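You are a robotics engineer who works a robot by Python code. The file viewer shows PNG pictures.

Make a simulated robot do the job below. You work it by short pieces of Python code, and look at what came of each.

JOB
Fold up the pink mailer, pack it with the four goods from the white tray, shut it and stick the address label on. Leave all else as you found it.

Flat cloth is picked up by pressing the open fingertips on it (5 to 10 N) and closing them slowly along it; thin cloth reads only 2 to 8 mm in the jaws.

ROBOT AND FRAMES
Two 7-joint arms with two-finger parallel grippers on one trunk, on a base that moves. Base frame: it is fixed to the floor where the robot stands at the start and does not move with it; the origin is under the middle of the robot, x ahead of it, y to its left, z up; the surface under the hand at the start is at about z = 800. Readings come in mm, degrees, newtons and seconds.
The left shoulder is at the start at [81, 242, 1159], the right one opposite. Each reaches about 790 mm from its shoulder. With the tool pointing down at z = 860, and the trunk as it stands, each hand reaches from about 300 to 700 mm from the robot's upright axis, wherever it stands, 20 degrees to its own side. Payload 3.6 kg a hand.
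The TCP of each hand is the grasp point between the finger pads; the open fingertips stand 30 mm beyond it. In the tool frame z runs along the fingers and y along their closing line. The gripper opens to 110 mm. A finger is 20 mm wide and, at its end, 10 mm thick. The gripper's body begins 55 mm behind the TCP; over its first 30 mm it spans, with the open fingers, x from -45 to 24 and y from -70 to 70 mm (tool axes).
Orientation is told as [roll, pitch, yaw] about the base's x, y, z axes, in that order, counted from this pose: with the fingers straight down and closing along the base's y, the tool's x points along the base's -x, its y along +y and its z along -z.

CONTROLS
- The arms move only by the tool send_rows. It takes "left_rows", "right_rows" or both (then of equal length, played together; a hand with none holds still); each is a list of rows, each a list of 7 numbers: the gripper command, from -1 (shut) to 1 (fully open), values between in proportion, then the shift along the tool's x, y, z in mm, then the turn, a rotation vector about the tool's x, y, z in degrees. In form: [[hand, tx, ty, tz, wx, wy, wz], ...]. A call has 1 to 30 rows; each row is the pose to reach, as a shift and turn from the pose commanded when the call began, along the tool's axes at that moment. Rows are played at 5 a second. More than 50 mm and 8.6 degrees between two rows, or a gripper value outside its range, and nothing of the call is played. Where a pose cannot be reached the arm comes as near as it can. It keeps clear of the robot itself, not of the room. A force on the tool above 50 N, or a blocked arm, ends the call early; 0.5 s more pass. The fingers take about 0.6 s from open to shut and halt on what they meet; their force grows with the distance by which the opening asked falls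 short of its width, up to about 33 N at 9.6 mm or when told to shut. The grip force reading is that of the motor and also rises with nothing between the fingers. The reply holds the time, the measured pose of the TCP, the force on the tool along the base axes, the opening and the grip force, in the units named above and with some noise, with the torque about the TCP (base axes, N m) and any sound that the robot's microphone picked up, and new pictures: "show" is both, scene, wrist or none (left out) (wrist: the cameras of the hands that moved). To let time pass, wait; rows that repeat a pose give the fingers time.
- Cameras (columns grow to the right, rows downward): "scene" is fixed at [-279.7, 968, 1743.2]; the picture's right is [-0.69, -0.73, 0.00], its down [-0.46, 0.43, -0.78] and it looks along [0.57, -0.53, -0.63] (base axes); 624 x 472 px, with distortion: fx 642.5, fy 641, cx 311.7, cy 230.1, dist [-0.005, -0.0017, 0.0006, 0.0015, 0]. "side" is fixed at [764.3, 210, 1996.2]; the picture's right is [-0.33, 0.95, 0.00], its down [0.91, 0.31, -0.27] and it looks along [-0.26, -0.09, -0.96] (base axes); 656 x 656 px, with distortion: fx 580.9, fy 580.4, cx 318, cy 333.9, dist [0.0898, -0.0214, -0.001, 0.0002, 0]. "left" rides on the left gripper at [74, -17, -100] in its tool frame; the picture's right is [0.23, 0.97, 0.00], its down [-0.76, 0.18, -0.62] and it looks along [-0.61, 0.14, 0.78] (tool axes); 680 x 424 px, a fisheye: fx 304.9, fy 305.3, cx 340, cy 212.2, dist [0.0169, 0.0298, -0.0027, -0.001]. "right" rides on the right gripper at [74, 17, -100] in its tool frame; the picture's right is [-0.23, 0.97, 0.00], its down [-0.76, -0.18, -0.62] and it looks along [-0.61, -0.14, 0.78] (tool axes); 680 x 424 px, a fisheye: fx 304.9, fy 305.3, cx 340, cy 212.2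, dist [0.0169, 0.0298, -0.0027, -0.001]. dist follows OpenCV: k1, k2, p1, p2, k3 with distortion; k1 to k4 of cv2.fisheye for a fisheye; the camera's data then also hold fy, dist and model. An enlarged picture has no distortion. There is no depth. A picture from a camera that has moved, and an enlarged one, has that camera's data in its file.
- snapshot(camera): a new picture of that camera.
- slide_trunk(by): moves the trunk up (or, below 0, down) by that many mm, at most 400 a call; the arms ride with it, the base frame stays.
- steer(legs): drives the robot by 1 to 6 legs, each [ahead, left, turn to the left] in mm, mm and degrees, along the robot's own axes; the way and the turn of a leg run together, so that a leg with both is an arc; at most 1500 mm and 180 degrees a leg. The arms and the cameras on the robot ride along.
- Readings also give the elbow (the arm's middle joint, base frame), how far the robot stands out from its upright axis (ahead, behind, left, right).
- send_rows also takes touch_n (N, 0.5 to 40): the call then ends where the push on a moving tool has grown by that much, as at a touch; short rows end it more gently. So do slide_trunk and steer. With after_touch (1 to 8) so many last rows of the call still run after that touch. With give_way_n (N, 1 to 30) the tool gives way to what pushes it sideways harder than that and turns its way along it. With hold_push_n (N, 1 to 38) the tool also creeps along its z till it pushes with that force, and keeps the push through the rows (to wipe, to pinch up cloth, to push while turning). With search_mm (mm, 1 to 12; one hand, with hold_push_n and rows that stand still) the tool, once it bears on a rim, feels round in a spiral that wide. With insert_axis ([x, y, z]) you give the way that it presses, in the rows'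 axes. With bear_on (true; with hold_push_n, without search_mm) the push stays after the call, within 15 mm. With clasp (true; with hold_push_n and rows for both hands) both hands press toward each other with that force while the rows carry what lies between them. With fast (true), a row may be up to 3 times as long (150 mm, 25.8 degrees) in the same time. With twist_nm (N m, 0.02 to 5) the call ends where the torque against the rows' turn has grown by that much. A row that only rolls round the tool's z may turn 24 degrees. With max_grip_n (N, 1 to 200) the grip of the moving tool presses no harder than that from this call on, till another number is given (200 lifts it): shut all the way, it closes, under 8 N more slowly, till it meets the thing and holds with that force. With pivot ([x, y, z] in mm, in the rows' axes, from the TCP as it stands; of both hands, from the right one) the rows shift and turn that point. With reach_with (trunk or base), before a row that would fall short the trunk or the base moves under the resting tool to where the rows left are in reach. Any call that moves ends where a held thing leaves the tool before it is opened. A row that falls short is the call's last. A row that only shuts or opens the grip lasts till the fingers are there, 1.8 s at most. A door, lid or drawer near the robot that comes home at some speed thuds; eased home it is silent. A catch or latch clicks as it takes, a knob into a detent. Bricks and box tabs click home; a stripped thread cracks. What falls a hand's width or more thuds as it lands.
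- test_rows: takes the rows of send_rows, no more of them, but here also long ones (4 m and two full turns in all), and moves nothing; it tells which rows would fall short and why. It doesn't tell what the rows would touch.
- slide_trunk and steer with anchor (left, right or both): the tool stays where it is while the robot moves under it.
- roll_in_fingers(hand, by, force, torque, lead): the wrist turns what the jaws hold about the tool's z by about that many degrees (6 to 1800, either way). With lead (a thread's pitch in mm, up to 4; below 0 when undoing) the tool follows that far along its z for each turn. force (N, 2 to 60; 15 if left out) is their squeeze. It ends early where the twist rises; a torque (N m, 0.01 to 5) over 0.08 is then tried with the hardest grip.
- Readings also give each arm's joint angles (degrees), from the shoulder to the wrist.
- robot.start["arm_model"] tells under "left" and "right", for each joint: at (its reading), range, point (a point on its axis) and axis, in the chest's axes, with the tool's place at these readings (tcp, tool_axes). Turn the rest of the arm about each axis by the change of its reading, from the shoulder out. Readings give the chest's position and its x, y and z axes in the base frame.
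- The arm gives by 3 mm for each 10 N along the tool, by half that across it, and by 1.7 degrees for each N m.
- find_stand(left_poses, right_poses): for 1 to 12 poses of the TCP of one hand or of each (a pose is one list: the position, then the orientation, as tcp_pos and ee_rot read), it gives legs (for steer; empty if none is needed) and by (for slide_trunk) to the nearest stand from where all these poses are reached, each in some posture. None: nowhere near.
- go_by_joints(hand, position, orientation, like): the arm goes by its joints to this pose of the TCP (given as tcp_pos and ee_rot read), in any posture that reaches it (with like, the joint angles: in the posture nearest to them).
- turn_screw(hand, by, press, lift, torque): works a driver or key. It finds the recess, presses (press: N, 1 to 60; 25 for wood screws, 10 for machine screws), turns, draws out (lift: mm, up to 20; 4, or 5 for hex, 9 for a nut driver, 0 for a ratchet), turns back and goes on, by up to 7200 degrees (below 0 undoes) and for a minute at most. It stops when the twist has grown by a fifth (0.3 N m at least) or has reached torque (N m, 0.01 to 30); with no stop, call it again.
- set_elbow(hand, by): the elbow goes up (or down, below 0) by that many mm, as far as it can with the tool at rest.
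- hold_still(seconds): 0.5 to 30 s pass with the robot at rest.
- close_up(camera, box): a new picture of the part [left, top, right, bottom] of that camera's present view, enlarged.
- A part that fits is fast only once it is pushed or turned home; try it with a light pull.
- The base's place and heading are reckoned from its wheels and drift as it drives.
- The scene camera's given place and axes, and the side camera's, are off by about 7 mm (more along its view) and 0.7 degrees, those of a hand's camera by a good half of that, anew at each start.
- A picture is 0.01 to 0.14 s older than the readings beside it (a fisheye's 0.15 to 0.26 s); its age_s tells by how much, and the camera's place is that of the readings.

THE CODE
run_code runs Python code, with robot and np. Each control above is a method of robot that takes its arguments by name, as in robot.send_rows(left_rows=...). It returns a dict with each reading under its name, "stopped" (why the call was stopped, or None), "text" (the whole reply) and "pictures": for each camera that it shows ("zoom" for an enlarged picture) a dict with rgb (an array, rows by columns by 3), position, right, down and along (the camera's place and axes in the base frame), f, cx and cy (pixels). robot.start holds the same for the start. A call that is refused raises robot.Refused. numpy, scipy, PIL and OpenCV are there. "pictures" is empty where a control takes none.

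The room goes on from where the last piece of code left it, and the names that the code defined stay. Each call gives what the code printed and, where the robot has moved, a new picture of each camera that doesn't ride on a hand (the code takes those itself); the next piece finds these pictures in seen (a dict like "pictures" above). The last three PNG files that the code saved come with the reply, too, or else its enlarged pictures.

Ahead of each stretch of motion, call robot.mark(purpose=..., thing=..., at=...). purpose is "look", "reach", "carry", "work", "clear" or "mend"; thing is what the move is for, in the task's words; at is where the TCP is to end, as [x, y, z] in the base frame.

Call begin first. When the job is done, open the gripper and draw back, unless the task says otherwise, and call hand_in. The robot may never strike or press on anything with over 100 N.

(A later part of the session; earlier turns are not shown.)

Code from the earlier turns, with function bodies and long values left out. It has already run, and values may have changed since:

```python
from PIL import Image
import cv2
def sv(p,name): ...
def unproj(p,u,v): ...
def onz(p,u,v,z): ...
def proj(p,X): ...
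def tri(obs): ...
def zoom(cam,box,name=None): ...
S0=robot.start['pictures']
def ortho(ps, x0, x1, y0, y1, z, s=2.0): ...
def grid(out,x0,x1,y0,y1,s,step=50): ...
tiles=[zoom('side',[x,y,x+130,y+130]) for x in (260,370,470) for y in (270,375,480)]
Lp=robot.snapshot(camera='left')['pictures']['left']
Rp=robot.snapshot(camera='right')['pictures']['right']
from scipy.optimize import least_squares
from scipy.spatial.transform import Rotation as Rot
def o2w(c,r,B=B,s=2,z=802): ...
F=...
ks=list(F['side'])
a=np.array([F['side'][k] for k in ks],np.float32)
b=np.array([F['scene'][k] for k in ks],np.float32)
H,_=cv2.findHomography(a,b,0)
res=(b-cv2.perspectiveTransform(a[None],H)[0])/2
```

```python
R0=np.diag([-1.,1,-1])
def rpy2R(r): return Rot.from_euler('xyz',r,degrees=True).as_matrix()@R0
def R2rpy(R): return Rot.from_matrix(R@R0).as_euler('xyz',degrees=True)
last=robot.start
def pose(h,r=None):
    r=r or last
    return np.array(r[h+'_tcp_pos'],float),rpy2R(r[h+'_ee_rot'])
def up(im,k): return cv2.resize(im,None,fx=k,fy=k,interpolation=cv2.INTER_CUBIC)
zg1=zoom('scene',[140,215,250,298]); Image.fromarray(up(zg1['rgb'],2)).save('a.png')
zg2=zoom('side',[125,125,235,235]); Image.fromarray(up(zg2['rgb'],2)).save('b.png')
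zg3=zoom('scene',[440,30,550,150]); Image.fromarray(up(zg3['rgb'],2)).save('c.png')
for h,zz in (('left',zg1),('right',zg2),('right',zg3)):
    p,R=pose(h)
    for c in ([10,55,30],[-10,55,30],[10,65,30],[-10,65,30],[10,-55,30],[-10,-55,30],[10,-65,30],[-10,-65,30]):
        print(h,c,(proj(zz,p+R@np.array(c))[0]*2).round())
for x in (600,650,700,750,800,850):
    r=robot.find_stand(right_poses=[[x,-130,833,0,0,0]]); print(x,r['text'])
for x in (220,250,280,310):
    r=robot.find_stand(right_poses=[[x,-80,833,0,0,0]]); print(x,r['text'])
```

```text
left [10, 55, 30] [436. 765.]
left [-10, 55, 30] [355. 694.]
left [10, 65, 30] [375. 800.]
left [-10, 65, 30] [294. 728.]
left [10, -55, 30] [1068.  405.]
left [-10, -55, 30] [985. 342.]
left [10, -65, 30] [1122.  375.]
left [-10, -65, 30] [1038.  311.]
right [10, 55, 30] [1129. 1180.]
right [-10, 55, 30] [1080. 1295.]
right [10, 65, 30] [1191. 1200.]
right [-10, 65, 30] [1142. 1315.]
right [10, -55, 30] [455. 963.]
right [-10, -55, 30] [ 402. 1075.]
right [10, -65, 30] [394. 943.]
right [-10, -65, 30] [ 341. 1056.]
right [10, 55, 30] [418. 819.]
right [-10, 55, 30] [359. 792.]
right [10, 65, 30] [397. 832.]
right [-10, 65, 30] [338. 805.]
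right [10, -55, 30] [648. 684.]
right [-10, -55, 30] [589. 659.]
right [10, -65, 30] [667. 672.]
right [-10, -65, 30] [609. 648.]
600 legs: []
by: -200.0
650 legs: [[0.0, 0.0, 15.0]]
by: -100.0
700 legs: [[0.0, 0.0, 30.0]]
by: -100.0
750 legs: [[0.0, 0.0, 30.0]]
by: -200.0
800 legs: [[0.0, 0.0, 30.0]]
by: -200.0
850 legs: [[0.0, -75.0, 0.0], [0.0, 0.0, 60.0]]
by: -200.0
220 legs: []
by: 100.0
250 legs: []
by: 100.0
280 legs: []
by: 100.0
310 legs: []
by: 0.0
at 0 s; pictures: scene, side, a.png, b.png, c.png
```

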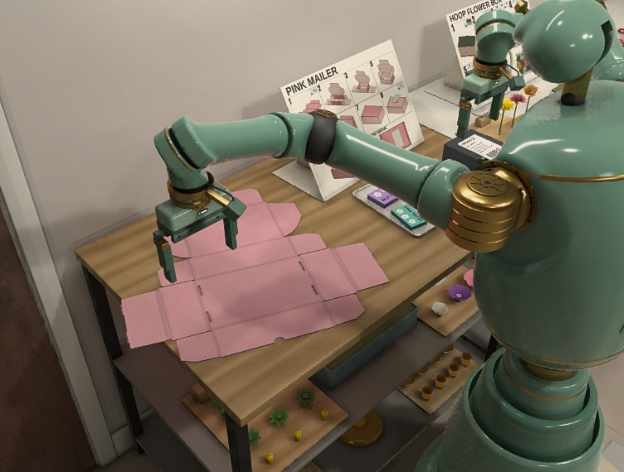

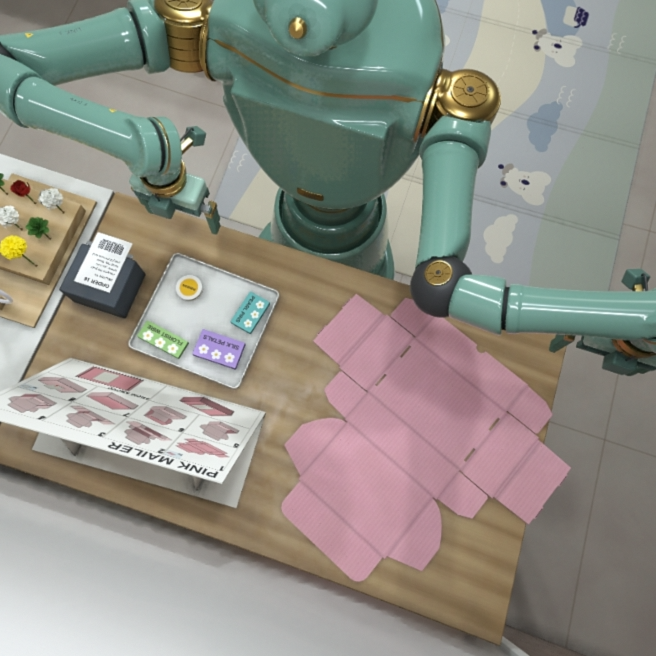

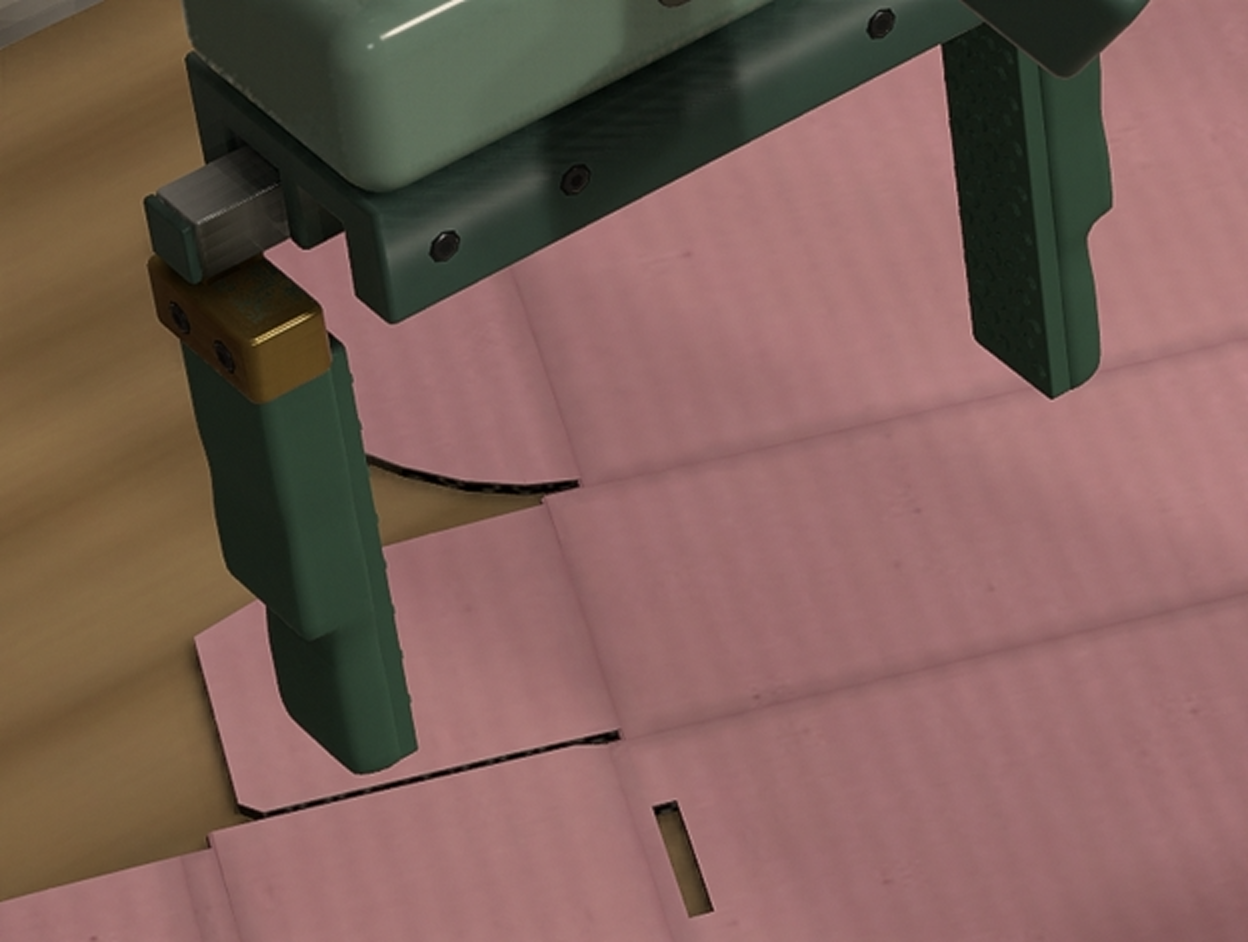

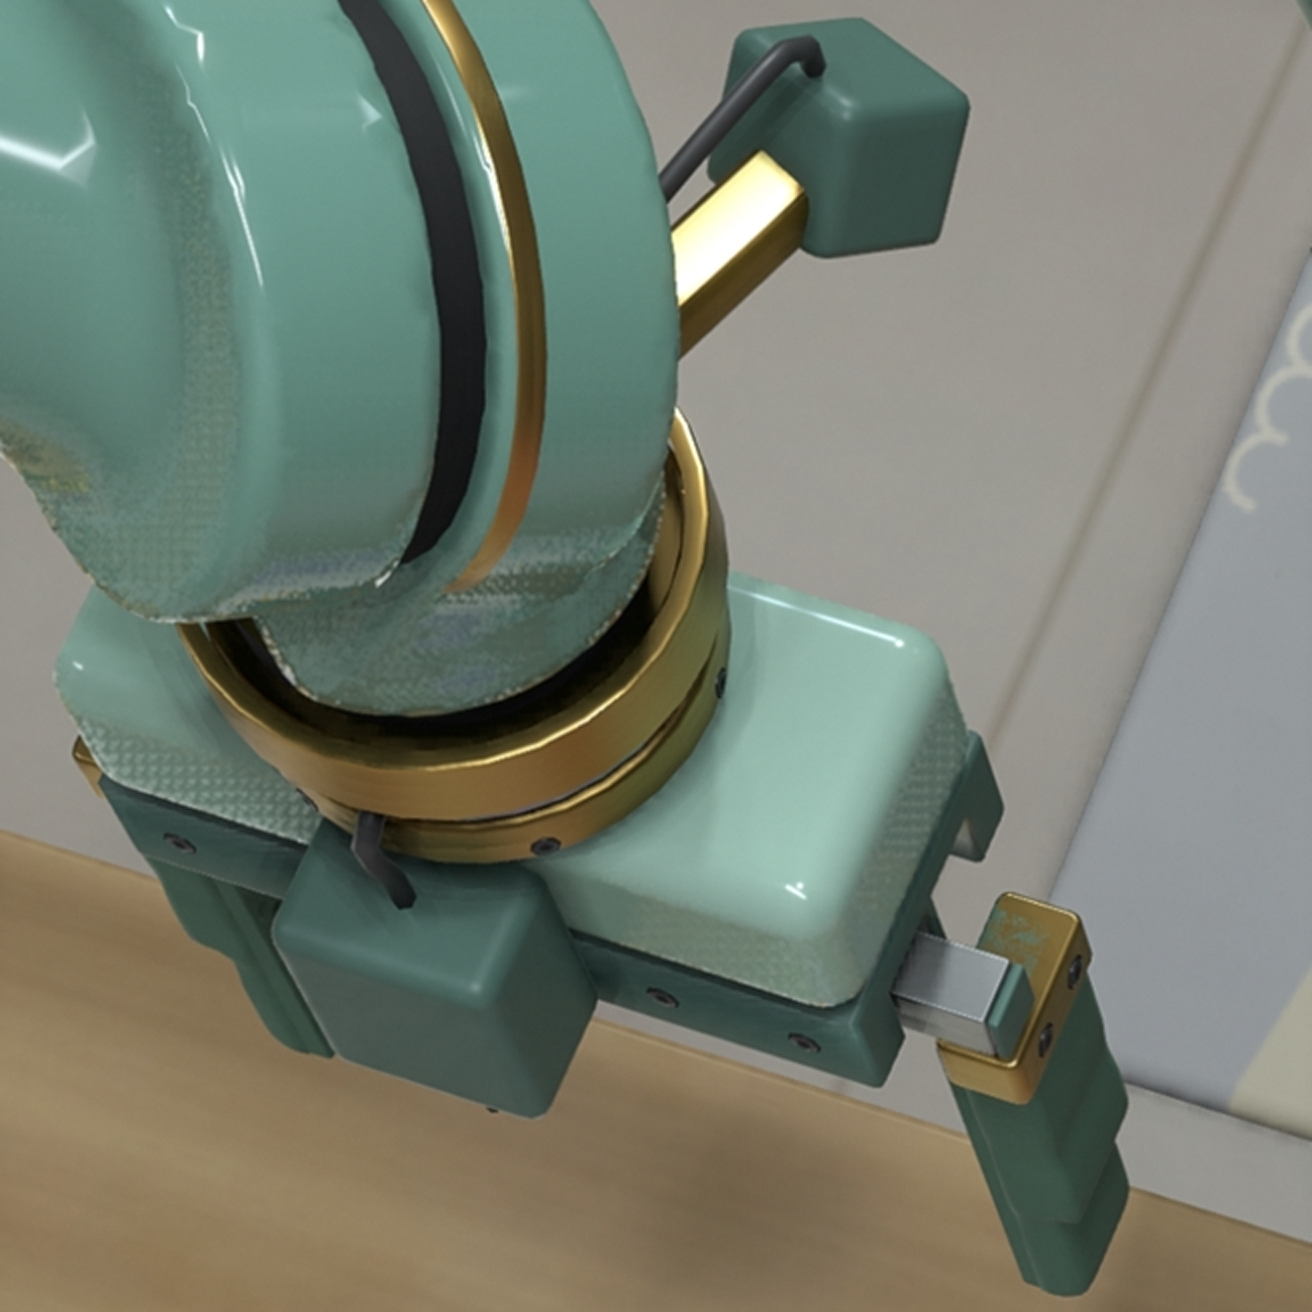

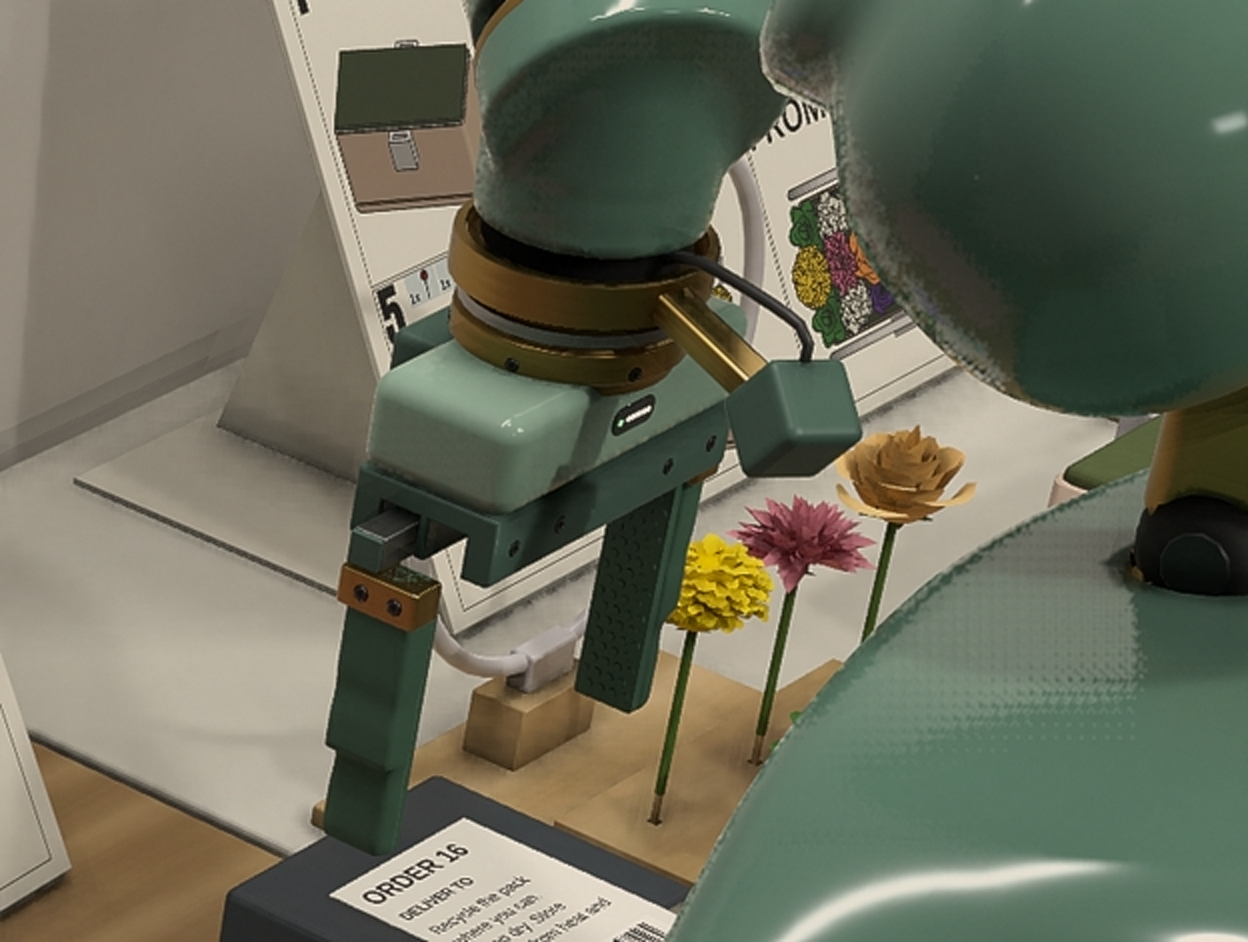

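```python
def camR(p): return np.stack([p['right'],p['down'],p['along']],1)
def corr(p,c):
    # c: 3 shifts, 3 turns (deg) in the camera's own axes
    q=dict(p); R=camR(p); U,_,Vt=np.linalg.svd(R); R=U@Vt
    q['position']=np.array(p['position'])+R@c[:3]
    R=R@Rot.from_rotvec(np.radians(c[3:])).as_matrix()
    q['right'],q['down'],q['along']=R[:,0],R[:,1],R[:,2]
    return q
B2=(250,950,-350,700)
OB=[] # cam, picture, pixel, name or point
pics={'side':S0['side'],'scene':S0['scene'],'left':Lp,'right':Rp}
for cam in F:
    for k,(c,r) in F[cam].items():
        OB.append((cam,pics[cam],proj(pics[cam],o2w(c,r))[0],k,0.4 if cam!='left' else 0.7))
for k,(c,r) in dict(s3=(553,595),s4=(513,692),rib=(767,640),br1=(671,492),br2=(694,521),br3=(669,581),ll1=(316,169),ll2=(288,234)).items():
    OB.append(('right',Rp,proj(Rp,o2w(c,r,B2,1.3))[0],k,0.7))
for k,(c,r) in dict(ll1=(342,166),ll2=(316,232)).items():
    OB.append(('side',S0['side'],proj(S0['side'],o2w(c,r,B2,1.3))[0],k,0.4))
def tp(h,c,r=None):
    p,R=pose(h,r); return p+R@np.array(c,float)
G=[('scene',zg1,(417,748),tp('left',(10,55,30))),('scene',zg1,(1053,398),tp('left',(10,-55,30))),('scene',zg1,(975,338),tp('left',(-10,-55,30))),
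('scene',zg3,(633,712),tp('right',(10,-55,30))),('scene',zg3,(576,690),tp('right',(-10,-55,30))),('scene',zg3,(400,846),tp('right',(10,55,30))),
('side',zg2,(1024,1280),tp('right',(-10,55,30))),('side',zg2,(333,1055),tp('right',(-10,-55,30)))]
for cam,pp,px,X in G: OB.append((cam,pp,(np.array(px)-0.5)/2,X,3.0))
# pad corners in the hand cameras
for h,pp in (('left',Lp),('right',Rp)):
    print(h,proj(pp,[tp(h,c) for c in ((10,55,30),(-10,55,30),(10,-55,30),(-10,-55,30))]).round(1))
def crop(p,c,w=24,k=12):
    c=np.round(c).astype(int); return up(p['rgb'][c[1]-w:c[1]+w,c[0]-w:c[0]+w],k),c-w
ims=[]
for h,pp in (('left',Lp),('right',Rp)):
    row=[]
    for s in (-55,55):
        cs=proj(pp,[tp(h,(10,s,30)),tp(h,(-10,s,30))]); im,o=crop(pp,cs.mean(0)); im=im.copy()
        for c in cs: cv2.drawMarker(im,tuple(((c-o+0.5)*12).astype(int).tolist()),(255,0,0),0,12,1)
        row.append(im); print(h,s,o)
    ims.append(np.hstack(row))
Image.fromarray(np.vstack(ims)).save('a.png')
names=sorted({o[3] for o in OB if isinstance(o[3],str)})
cams=['side','scene','left','right']
X0={k:o2w(*F['side'][k])[:2] for k in F['side']}; X0['ll1']=np.array([822,440.]);X0['ll2']=np.array([770,460.])
def resid(x):
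    C={c:x[6*i:6*i+6] for i,c in enumerate(cams)}; z=x[24]; P={k:np.r_[x[25+2*i:27+2*i],z] for i,k in enumerate(names)}
    r=[]
    for cam,pp,px,k,sg in OB:
        X=P[k] if isinstance(k,str) else k
        r+=list((proj(corr(pp,C[cam]),X)[0]-px)/sg)
    for c in cams:
        s=np.array([4,4,8,.4,.4,.4])*(1 if c in('side','scene') else .55); r+=list(C[c]/s)
    r.append((z-803)/5)
    return np.array(r)
x0=np.r_[np.zeros(24),803,np.concatenate([X0[k] for k in names])]
sol=least_squares(resid,x0); x=sol.x
CAL={c:x[6*i:6*i+6] for i,c in enumerate(cams)}
print({c:v.round(2) for c,v in CAL.items()},x[24],np.sqrt(np.mean(sol.fun**2)))
P={k:x[25+2*i:27+2*i] for i,k in enumerate(names)}
cen=(P['s1']+P['s2']+P['s3']+P['s4'])/4; ud=(P['s1']+P['s2']-P['s3']-P['s4']); ud/=np.linalg.norm(ud); vd=np.array([ud[1],-ud[0]])
print(cen,np.degrees(np.arctan2(vd[1],vd[0])))
for k in names: print(k,np.round([(P[k]-cen)@ud,(P[k]-cen)@vd],1))
```

```text
left [[444.5 172.7]
 [429.8 203.1]
 [226.3 128.3]
 [225.1 164.2]]
right [[447.7 132.1]
 [449.2 167.4]
 [233.5 176.2]
 [248.  205.8]]
left -55 [202 122]
left 55 [413 164]
right -55 [217 167]
right 55 [424 126]
{'side': array([ 0.51,  0.04,  9.13, -0.06,  0.36,  0.06]), 'scene': array([  6.42,   2.1 , -14.49,   0.16,  -0.13,  -0.58]), 'left': array([-3.04,  2.37, -2.99, -0.03, -0.3 ,  0.13]), 'right': array([-0.81,  1.43,  6.13, -0.14, -0.26, -0.02])} 801.9702622195073 0.43956217911313483
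[501.96402817 384.1005416 ] -22.421306506667843
bl1 [189.4 133.3]
bl2 [189.1  83.4]
br1 [-164.8  146.2]
br2 [-189.5  133.1]
br3 [-189.5   83.1]
fl1 [ 188.9 -133.5]
fl2 [ 165.  -145.8]
fr1 [-189.3 -133. ]
fr2 [-188.9  -83.5]
fwl [ 117.8 -150.5]
lib [274.5  70.5]
ll1 [174.4 270.9]
ll2 [173.7 216.7]
lob [195.7  77.4]
lof [195.5 -77.4]
lr1 [-175.3  270.6]
lr2 [-175.7  217. ]
lrf [-109.8  301.5]
nl [  11.5 -150.7]
nr [ -10.9 -151.3]
rib [-275.2   70.2]
rif [-274.8  -70.2]
rob [-195.7   77.7]
rof [-195.9  -77. ]
s1 [113.8  40.3]
s2 [114.1 -40.3]
s3 [-113.8   40.3]
s4 [-114.   -40.3]
at 0 s; pictures: a.png
```

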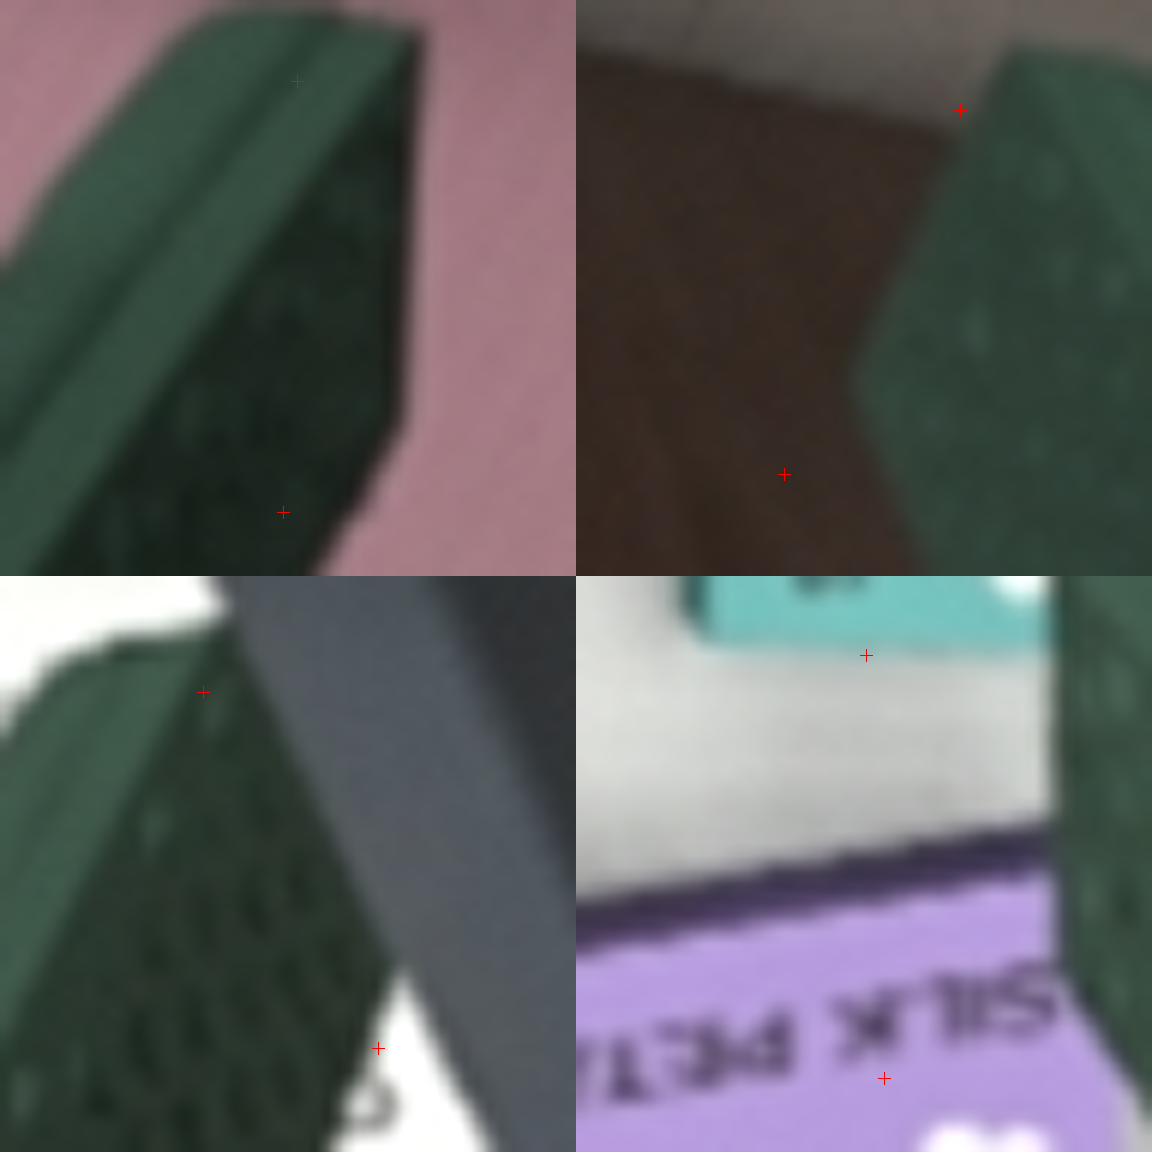

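```python
G2=[('left',Lp,(236.75,123.8),(9.5,-55,30)),('left',Lp,(235.25,156.9),(-9.5,-55,30)),('left',Lp,(448.8,167.2),(9.5,55,30)),('left',Lp,(435.4,195.2),(-9.5,55,30)),
('right',Rp,(235.8,170.7),(9.5,-55,30)),('right',Rp,(250,198.9),(-9.5,-55,30)),('right',Rp,(463.4,157.9),(-9.5,55,30))]
for cam,pp,px,c in G2: OB.append((cam,pp,np.array(px),tp(cam,c),1.0))
sol=least_squares(resid,x); x=sol.x
CAL={c:x[6*i:6*i+6] for i,c in enumerate(cams)}
print({c:v.round(2) for c,v in CAL.items()},x[24],np.sqrt(np.mean(sol.fun**2)))
print(sol.fun[-25-14-16:-25].round(1))
P={k:x[25+2*i:27+2*i] for i,k in enumerate(names)}
cen=(P['s1']+P['s2']+P['s3']+P['s4'])/4; ud=(P['s1']+P['s2']-P['s3']-P['s4']); ud/=np.linalg.norm(ud); vd=np.array([ud[1],-ud[0]])
print(cen,np.degrees(np.arctan2(vd[1],vd[0])), [ (k,np.round([(P[k]-cen)@ud,(P[k]-cen)@vd],1)) for k in ('lib','rib','nl','lrf')])
def corrz(p,cam):
    # for enlarged pictures whose axes are the camera's own
    return corr(p,CAL[cam])
print(np.allclose(tiles[0]['along'],S0['side']['along'],atol=1e-3))
def plane_img(ps,O,ex,ey,a0,a1,b0,b1,s):
    # columns run along ex from a0 to a1, rows along ey from b0 to b1
    A,Bb=np.meshgrid(a0+np.sign(a1-a0)*(np.arange(int(abs(a1-a0)*s)))/s,b0+np.sign(b1-b0)*(np.arange(int(abs(b1-b0)*s)))/s)
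    Pp=np.array(O)+A.reshape(-1,1)*np.array(ex)+Bb.reshape(-1,1)*np.array(ey)
    out=np.zeros(A.shape+(3,),np.uint8)
    for p in ps:
        m=proj(p,Pp).reshape(A.shape+(2,)).astype(np.float32); h,w=p['rgb'].shape[:2]
        im=cv2.remap(p['rgb'],m[...,0],m[...,1],cv2.INTER_CUBIC)
        ok=(m[...,0]>1)&(m[...,0]<w-2)&(m[...,1]>1)&(m[...,1]<h-2); out[ok]=im[ok]
    return out
im=plane_img([corrz(t,'side') for t in tiles],np.r_[cen,x[24]],np.r_[ud,0],np.r_[vd,0],20,-290,380,-160,2.5)
im=np.clip((im.astype(float)-110)*2.5+110,0,255).astype(np.uint8)
for u in range(0,-290,-20): cv2.line(im,(int((20-u)*2.5),0),(int((20-u)*2.5),10),(0,0,0),1); cv2.putText(im,str(-u),(int((20-u)*2.5)-10,22),0,.4,(0,0,0),1)
for v in range(-160,380,20): cv2.line(im,(0,int((380-v)*2.5)),(10,int((380-v)*2.5)),(0,0,0),1); cv2.putText(im,str(v),(12,int((380-v)*2.5)+4),0,.4,(0,0,0),1)
Image.fromarray(im).save('a.png')
```

```text
{'side': array([ 0.95, -0.69,  8.3 , -0.12,  0.31,  0.11]), 'scene': array([  6.69,   2.36, -15.04,   0.17,  -0.15,  -0.54]), 'left': array([-3.43,  3.81, -3.16,  0.04, -0.25,  0.19]), 'right': array([-3.83,  2.78,  8.34,  0.02, -0.05,  0.03])} 801.3274043137259 0.4924665421563796
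[ 1.3 -0.1 -0.1  0.3 -0.7 -0.2 -0.3  0.4 -0.3 -0.1  0.3 -0.1 -0.3 -0.4
  0.7  0.2 -0.1 -0.2 -0.3  0.5  0.4 -0.1  0.2  0.4  0.  -1.2  0.2  0.7
 -1.2  0.9]
[502.83393812 383.8449215 ] -22.455337800423575 [('lib', array([274.9,  70.6])), ('rib', array([-275.7,   70.4])), ('nl', array([  11.4, -150.9])), ('lrf', array([-109.9,  301.7]))]
True
at 0 s; pictures: a.png
```

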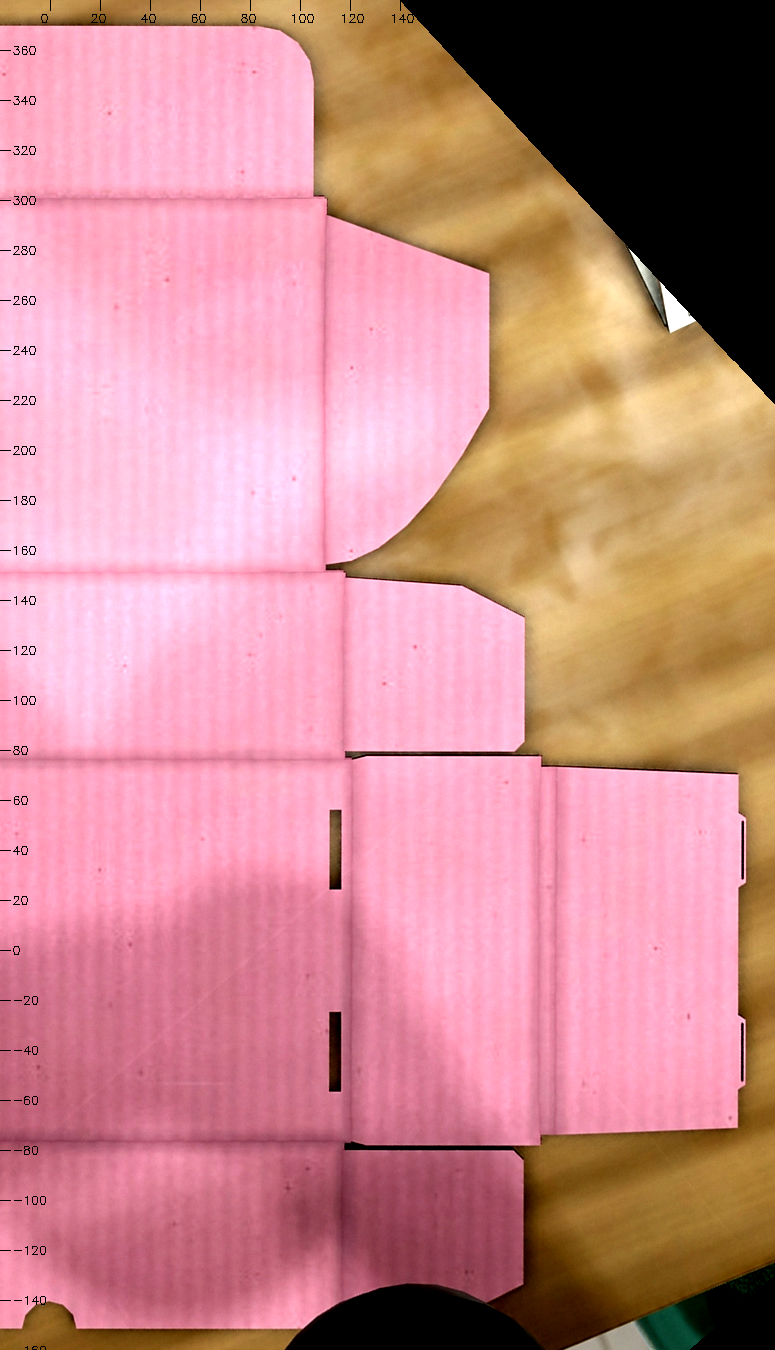

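```python
AM=robot.start['arm_model']
def rodr(a,t):
    K=np.array([[0,-a[2],a[1]],[a[2],0,-a[0]],[-a[1],a[0],0]]); return np.eye(3)+np.sin(t)*K+(1-np.cos(t))*K@K
class Arm:
    def __init__(s,h):
        m=AM[h]; s.q0=np.array(m['at']); s.lim=np.array(m['range']); s.pt=np.array(m['point']); s.ax=np.array(m['axis']); s.ax/=np.linalg.norm(s.ax,axis=1,keepdims=True)
        s.tcp=np.array(m['tcp']); U,_,Vt=np.linalg.svd(np.array(m['tool_axes']).T); s.R=U@Vt
    def fk(s,q):
        R=np.eye(3); t=np.zeros(3); P=[];A=[]
        for i in range(7):
            P.append(R@s.pt[i]+t); A.append(R@s.ax[i])
            Ri=rodr(s.ax[i],np.radians(q[i]-s.q0[i])); t=t+R@(s.pt[i]-Ri@s.pt[i]); R=R@Ri
        return R@s.tcp+t,R@s.R,np.array(P),np.array(A)
    def ik(s,p,R,q,qref=None,it=80):
        q=np.array(q,float); qref=q.copy() if qref is None else np.array(qref,float)
        for k in range(it):
            x,Rx,P,A=s.fk(q); e=np.r_[(p-x)/300,Rot.from_matrix(R@Rx.T).as_rotvec()]
            J=np.vstack([np.cross(A,x-P).T/300,A.T])
            Ji=J.T@np.linalg.inv(J@J.T+1e-4*np.eye(6))
            g=np.radians(qref-q)*0.1
            m=15; g+=np.radians(np.maximum(0,s.lim[:,0]+m-q)-np.maximum(0,q-s.lim[:,1]+m))*0.8
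            dq=Ji@e+(np.eye(7)-Ji@J)@g*(k<it-15)
            n=np.abs(dq).max(); dq*=min(1,0.3/max(n,1e-9))
            q=np.clip(q+np.degrees(dq),s.lim[:,0],s.lim[:,1])
        x,Rx,P,A=s.fk(q)
        return q,np.linalg.norm(p-x),np.degrees(np.linalg.norm(Rot.from_matrix(R@Rx.T).as_rotvec())),P
ARM={h:Arm(h) for h in ('left','right')}
def chest(r=None):
    r=r or last
    U,_,Vt=np.linalg.svd(np.array(r['chest axes']).T); return np.array(r['chest position'],float),U@Vt
def ikw(h,p,R,q,ch=None,qref=None):
    c,Rc=ch or chest()
    q,ep,er,P=ARM[h].ik(Rc.T@(np.array(p)-c),Rc.T@R,q,qref)
    return q,ep,er,c+Rc@P[3]
c,Rc=chest()
for h in ARM:
    x_,R_,_,_=ARM[h].fk(last[h+'_joint angles']); print(h,c+Rc@x_,R2rpy(Rc@R_).round(1))
seeds={'A':[70,35,-70,90,-90,100,-130],'B':[70,35,-70,90,20,-100,0],'B2':[70,35,-70,90,90,-100,40]}
for pos in ([460,0,833],[660,-165,830],[460,-286,830],[300,-70,830],[540,-170,850]):
    print(pos)
    for nm,sd in seeds.items():
        out=[]
        for yaw in range(-180,181,45):
            q,ep,er,el=ikw('right',pos,rpy2R([0,0,yaw]),sd)
            out.append(f"{yaw}:{'ok' if ep<1 and er<1 else '--'}({q[4]:.0f},{q[5]:.0f},{q[6]:.0f})")
        print('  ',nm,' '.join(out),el.round())
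```

```text
left [ 382.19002414  564.45055222 1087.44369185] [-0.3 -1.1  0. ]
right [ 357.47714486 -166.26641467 1071.17363908] [-0.3 -1.4 -0. ]
[460, 0, 833]
   A -180:ok(-155,114,37) -135:ok(-152,112,-6) -90:ok(-149,110,-49) -45:ok(-139,102,-88) 0:ok(-132,95,-128) 45:ok(-117,82,-167) 90:--(-92,60,-172) 135:--(-91,60,-172) 180:ok(-155,114,37) [ 361. -272. 1019.]
   B -180:ok(99,-122,-66) -135:ok(99,-125,-110) -90:--(45,-160,172) -45:--(49,-161,132) 0:--(51,-162,89) 45:--(54,-163,47) 90:ok(100,-117,23) 135:ok(100,-120,-21) 180:ok(99,-122,-66) [ 349. -266.  996.]
   B2 -180:ok(100,-120,-66) -135:--(164,-28,172) -90:ok(137,-44,172) -45:ok(103,-104,156) 0:ok(102,-108,112) 45:ok(102,-111,67) 90:ok(101,-114,23) 135:ok(100,-117,-22) 180:ok(100,-120,-66) [ 353. -268. 1003.]
[660, -165, 830]
   A -180:ok(-125,93,-8) -135:ok(-122,92,-53) -90:ok(-119,92,-98) -45:ok(-117,91,-142) 0:--(-101,87,-172) 45:--(-97,86,-172) 90:--(-95,86,-172) 135:--(-114,122,-59) 180:ok(-125,93,-8) [ 386. -232. 1084.]
   B -180:ok(70,-104,-132) -135:--(77,-102,-172) -90:ok(55,-106,136) -45:--(57,-91,79) 0:ok(62,-105,47) 45:ok(64,-105,2) 90:ok(67,-105,-43) 135:ok(68,-104,-88) 180:ok(70,-104,-132) [ 379. -222. 1063.]
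   B2 -180:ok(92,-99,-132) -135:--(102,-96,172) -90:ok(94,-98,138) -45:ok(94,-98,93) 0:ok(93,-98,48) 45:ok(93,-98,3) 90:ok(93,-98,-42) 135:ok(93,-98,-87) 180:ok(92,-99,-132) [ 383. -230. 1074.]
[460, -286, 830]
   A -180:ok(-151,111,10) -135:ok(-148,107,-32) -90:ok(-142,101,-72) -45:ok(-137,97,-114) 0:ok(-133,92,-156) 45:--(-99,53,-172) 90:--(-93,50,-172) 135:--(-91,51,-172) 180:ok(-151,111,10) [ 242. -477. 1026.]
   B -180:ok(101,-107,-98) -135:ok(101,-109,-143) -90:--(23,-152,112) -45:--(26,-155,70) 0:--(29,-156,27) 45:ok(101,-102,36) 90:ok(101,-104,-9) 135:ok(101,-106,-53) 180:ok(101,-107,-98) [ 247. -481. 1039.]
   B2 -180:ok(101,-109,-98) -135:--(105,-66,172) -90:ok(102,-95,170) -45:ok(101,-100,126) 0:ok(101,-101,81) 45:ok(101,-103,36) 90:ok(101,-105,-8) 135:ok(101,-107,-53) 180:ok(101,-109,-98) [ 245. -479. 1034.]
[300, -70, 830]
   A -180:ok(-164,121,59) -135:ok(-160,117,17) -90:ok(-156,113,-24) -45:ok(-153,109,-65) 0:ok(-150,104,-107) 45:ok(-144,96,-145) 90:ok(-126,66,-169) 135:--(-118,16,-172) 180:ok(-164,121,59) [ 325. -358.  997.]
   B -180:ok(97,-113,-40) -135:ok(98,-115,-85) -90:--(33,-164,159) -45:--(34,-164,115) 0:--(35,-164,71) 45:--(35,-164,26) 90:ok(97,-109,50) 135:ok(97,-111,5) 180:ok(97,-113,-40) [ 340. -357. 1023.]
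   B2 -180:ok(99,-121,-39) -135:--(93,-84,172) -90:--(93,-87,172) -45:--(94,-96,172) 0:ok(97,-111,140) 45:ok(97,-113,95) 90:ok(98,-116,50) 135:ok(98,-118,6) 180:ok(99,-121,-39) [ 323. -357.  995.]
[540, -170, 850]
   A -180:ok(-152,114,13) -135:ok(-148,111,-30) -90:ok(-139,104,-69) -45:ok(-132,98,-111) 0:ok(-127,94,-153) 45:--(-94,67,-172) 90:--(-92,65,-172) 135:--(-91,64,-172) 180:ok(-152,114,13) [ 337. -376. 1036.]
   B -180:ok(102,-122,-90) -135:ok(101,-125,-134) -90:--(29,-151,138) -45:--(32,-153,96) 0:--(35,-155,53) 45:ok(104,-113,43) 90:ok(103,-116,-1) 135:ok(103,-119,-45) 180:ok(102,-122,-90) [ 330. -367. 1013.]
   B2 -180:ok(102,-120,-90) -135:--(153,-39,172) -90:ok(111,-88,171) -45:ok(106,-104,131) 0:ok(105,-108,87) 45:ok(105,-111,43) 90:ok(104,-114,-2) 135:ok(103,-117,-46) 180:ok(102,-120,-90) [ 332. -370. 1019.]
at 0 s; pictures: none, as the robot has not moved
```

```python
r=robot.snapshot(camera='side'); print(r['text']); print(r.keys())
def rel(p0,R0_,p,R,g):
    return [float(g)]+list(R0_.T@(np.array(p)-p0))+list(np.degrees(Rot.from_matrix(R0_.T@R).as_rotvec()))
def test(h,poses):
    p0,Rr=pose(h)
    rows=[rel(p0,Rr,p,rpy2R(o) if len(o)==3 and np.ndim(o)==1 else o,1) for p,o in poses]
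    return robot.test_rows(**{h+'_rows':rows})['text']
for x in (640,670,700,730):
    print(x,test('right',[([x,-165,830],[0,0,-42])]))
for x in (300,270,240):
    print(x,test('right',[([x,-70,830],[0,0,0])]))
```

```text
taken
dict_keys(['stopped', 'text', 'taken', 'pictures'])
640 every row is in reach
670 right hand would fall short: row 1 (row 1: the arm is stretched; short by 4.0 mm and 0.0 degrees; the last pose is in reach with the trunk moved by -100.0 mm; with reach_with the robot looks for a place from which the rows are in reach)
700 right hand would fall short: row 1 (row 1: the arm is stretched; short by 36.0 mm and 4.0 degrees; the last pose is in reach with the trunk moved by -150.0 mm; with reach_with the robot looks for a place from which the rows are in reach)
730 right hand would fall short: row 1 (row 1: the arm is stretched; short by 68.0 mm and 7.0 degrees; the last pose is in reach with the trunk moved by -250.0 mm; with reach_with the robot looks for a place from which the rows are in reach)
300 every row is in reach
270 right hand would fall short: row 1 (row 1: the arm would meet the robot's body; short by 107.0 mm and 0.0 degrees; the last pose is in reach with the trunk moved by 50.0 mm; with reach_with the robot looks for a place from which the rows are in reach)
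240 right hand would fall short: row 1 (row 1: the arm would meet the robot's body; short by 142.0 mm and 0.0 degrees; the last pose is in reach with the trunk moved by 100.0 mm; with reach_with the robot looks for a place from which the rows are in reach)
at 0 s; pictures: scene, side
```

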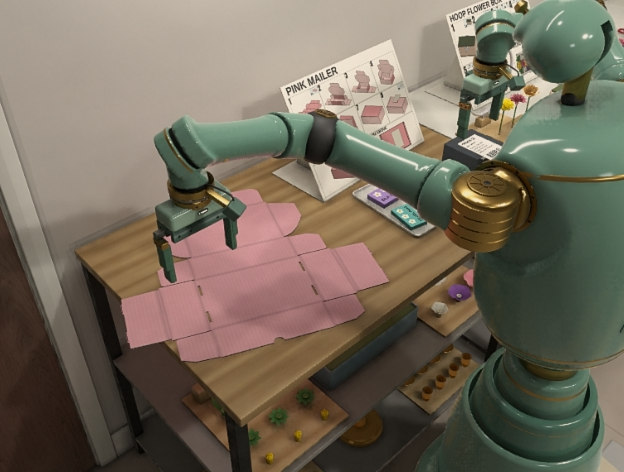

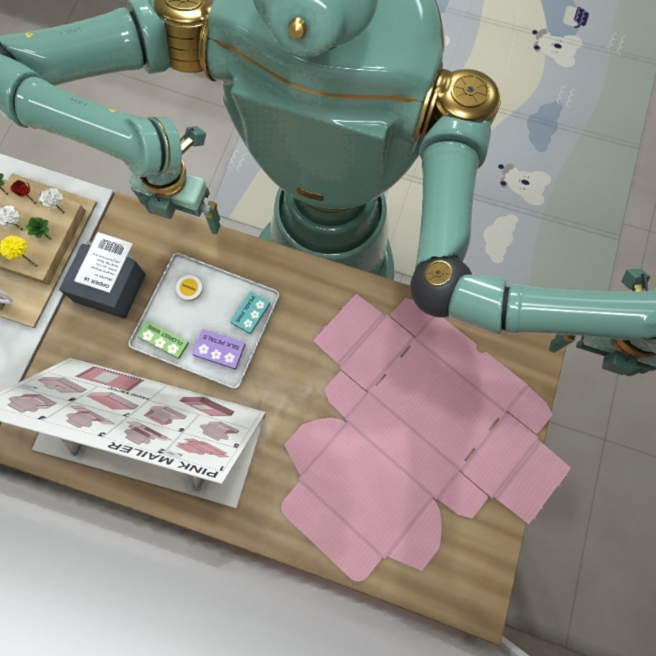

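```python
Lc=corr(Lp,CAL['left'])
print(onz(Lc,[503,545,660,600],[190,203,50,130],0).round())
Sc=corr(S0['side'],CAL['side'])
print('table',onz(Sc,[503,566,113,300],[642,350,190,255],800).round())
for x,y in ((663,-113),(655,-113),(650,-100)):
  for yw in (-19,-30):
    print(x,y,yw,test('right',[([x,y,900],[0,0,yw]),([x,y,830],[0,0,yw])]))
print(test('left',[([503,54,900],[0,0,-22]),([503,54,833],[0,0,-22]),([365,15,833],[0,0,0])]))
for pos,yw in (([503,54,900],-22),([503,54,833],-22),([365,15,833],0),([460,15,833],0)):
    q,ep,er,el=ikw('left',np.array(pos)-[23,0,-5],rpy2R([0,0,yw]),[75,35,-75,90,-120,100,-110]); print(q.round(),round(ep,1),round(er,1),el.round())
```

```text
[[ 919. 1528.    0.]
 [ 926. 1849.    0.]
 [ -96. 2058.    0.]
 [ 430. 1922.    0.]]
table [[ 884.  611.  800.]
 [ 311.  608.  800.]
 [ 276. -434.  800.]
 [ 286.   12.  800.]]
663 -113 -19 right hand would fall short: row 2 (row 2: joint 7 at its end (1 is at the shoulder); short by 24.0 mm and 0.0 degrees; the last pose is in reach with the trunk moved by -100.0 mm; with reach_with the robot looks for a place from which the rows are in reach)
663 -113 -30 right hand would fall short: row 2 (row 2: the arm is stretched; short by 24.0 mm and 0.0 degrees; the last pose is in reach with the trunk moved by -100.0 mm; with reach_with the robot looks for a place from which the rows are in reach)
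655 -113 -19 every row is in reach
655 -113 -30 every row is in reach
650 -100 -19 every row is in reach
650 -100 -30 every row is in reach
left hand would fall short: row 1, 2, 3 (row 1: joint 2, 3 at its end (1 is at the shoulder); short by 272.0 mm and 11.0 degrees; another posture of the arm reaches the last pose; with reach_with the robot looks for a place from which the rows are in reach)
[  95.   21.  -95.   96. -127.  101. -157.] 0.0 0.0 [ 382.  324. 1129.]
[  87.   20.  -97.   92. -131.   95. -156.] 0.0 0.0 [ 377.  318. 1089.]
[  82.   16.  -99.  116. -144.  103. -111.] 0.0 0.0 [ 373.  301. 1060.]
[  85.   15.  -96.   97. -136.   99. -127.] 0.0 0.0 [ 379.  295. 1074.]
at 0 s; pictures: scene, side
```

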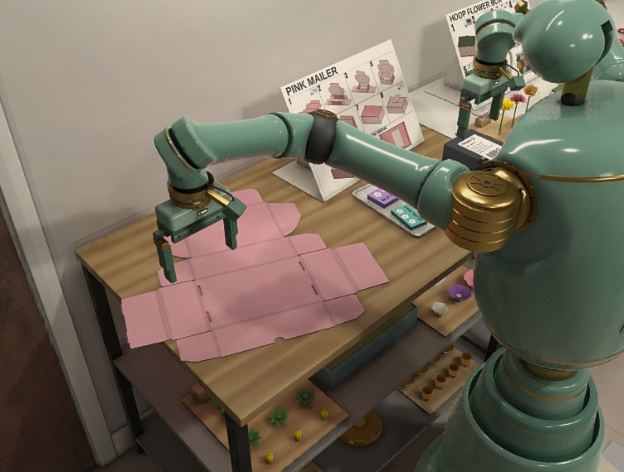

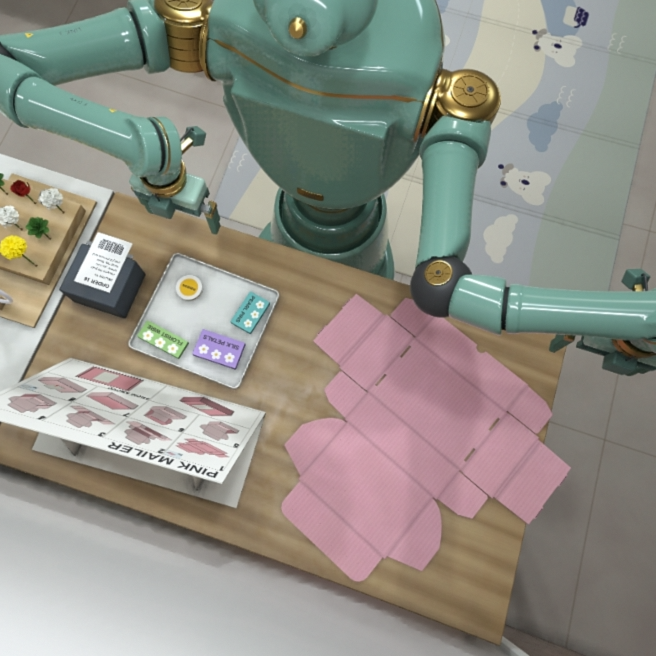

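```python
from scipy.spatial.transform import Slerp
from scipy.interpolate import PchipInterpolator
CMD={h:pose(h) for h in ('left','right')}; GRIP={'left':1.0,'right':1.0}
def g_of(mm): return float(np.clip(mm/55-1,-1,1))
def show(r):
    s=f"t={r['clock']} stopped={r['stopped']}"
    for h in ('left','right'):
        s+=f"\n {h}: {np.round(r[h+'_tcp_pos'],1).tolist()} rot {np.round(r[h+'_ee_rot'],1).tolist()} F {np.round(r[h+'_ft_force'],1).tolist()} T {np.round(r[h+'_ft_torque'],2).tolist()} open {r[h+'_opening']} gf {r[h+'_grasp_force']} dcmd {np.round(np.array(r[h+'_tcp_pos'])-CMD[h][0],1).tolist()}"
    known=('clock','left_','right_','trunk travel','robot x','stands out','chest ')
    for l in r['text'].split('\n'):
        if not l.startswith(known) or 'mean' in l: s+='\n  | '+l
    print(s)
def sync(r,hands=('left','right')):
    global last
    last=r
    for h in hands: CMD[h]=pose(h,r)
robot.mark(purpose='reach',thing='pink mailer',at=[503,384,920])
r=robot.steer(legs=[[0,330,0]]); sync(r); print(r['text'])
```

```text
clock: 2.5
left_tcp_pos: [403.0, 900.6, 1080.5]
left_ee_rot: [-0.4, 0.3, 0.3]
left_ft_force: [0.3, -1.1, 0.3]
left_ft_torque: [0.02, 0.01, -0.01]
left_opening: 109.9
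left_grasp_force: 0.0
left_joint angles: [102.8, 4.0, 71.2, 93.3, 32.8, 139.9, 27.9]
left_elbow: [388.7, 626.2, 1186.7]
right_tcp_pos: [381.7, 169.6, 1064.0]
right_ee_rot: [-0.4, -0.3, 0.2]
right_ft_force: [0.4, -0.5, -0.7]
right_ft_torque: [0.04, 0.0, -0.03]
right_opening: 110.0
right_grasp_force: 0.0
right_joint angles: [118.5, 47.0, -87.9, 131.6, -109.3, 114.5, -132.4]
right_elbow: [306.1, -113.4, 1235.2]
trunk travel left (down, up): [-275.0, 488.0]
robot x, y, heading: [-2.5, 340.8, 0.5]
stands out: [485.0, 270.0, 633.0, 513.0]
chest position: [87.4, 335.5, 1161.7]
chest axes: [[0.9814, 0.0056, -0.1921], [-0.0055, 1.0, 0.0008], [0.1921, 0.0003, 0.9814]]
at 2 s; pictures: scene, side
```

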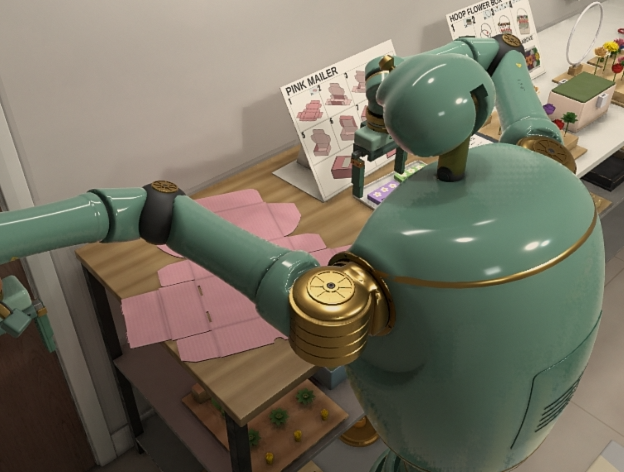

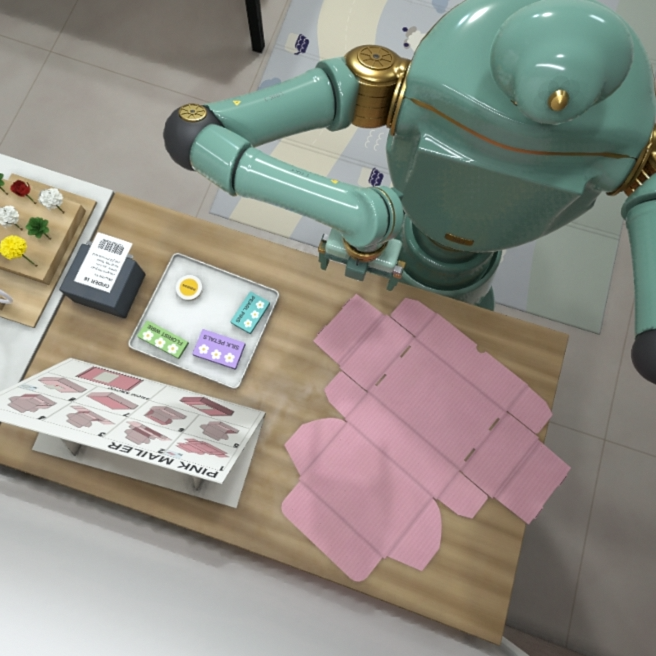

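```python
Rp1=robot.snapshot(camera='right')['pictures']['right']; st1=last
robot.mark(purpose='reach',thing='pink mailer',at=[503,386,915])
try:
    r=robot.go_by_joints(hand='left',position=[503,386,915],orientation=[0,0,-22],like=[92,22,-95,96,-128,100,-156]); sync(r); print(r['text'])
except robot.Refused as e: print('refused',e)
Lp1=robot.snapshot(camera='left')['pictures']['left']
sv(Rp1,'a.png'); sv(Lp1,'b.png')
```

```text
clock: 8.0
left_tcp_pos: [502.4, 386.3, 914.4]
left_ee_rot: [-0.2, 0.1, -22.0]
left_ft_force: [0.4, -0.2, -0.3]
left_ft_torque: [0.01, 0.04, 0.04]
left_opening: 109.9
left_grasp_force: 0.1
left_joint angles: [99.3, 19.7, -97.0, 96.3, -122.8, 99.2, -156.0]
left_elbow: [382.8, 658.1, 1149.0]
right_tcp_pos: [380.5, 167.5, 1062.2]
right_ee_rot: [-0.5, -0.3, 0.2]
right_ft_force: [0.0, -0.2, -1.0]
right_ft_torque: [-0.01, 0.01, 0.0]
right_opening: 110.0
right_grasp_force: 0.0
right_joint angles: [118.8, 47.3, -88.0, 131.9, -109.3, 114.7, -132.6]
right_elbow: [303.6, -116.2, 1231.2]
trunk travel left (down, up): [-275.0, 488.0]
robot x, y, heading: [-2.5, 340.4, 0.5]
stands out: [563.0, 270.0, 381.0, 514.0]
chest position: [88.1, 335.2, 1159.8]
chest axes: [[0.981, 0.0056, -0.1938], [-0.0057, 1.0, 0.0001], [0.1938, 0.001, 0.981]]
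at 8 s; pictures: scene, side, a.png, b.png
```

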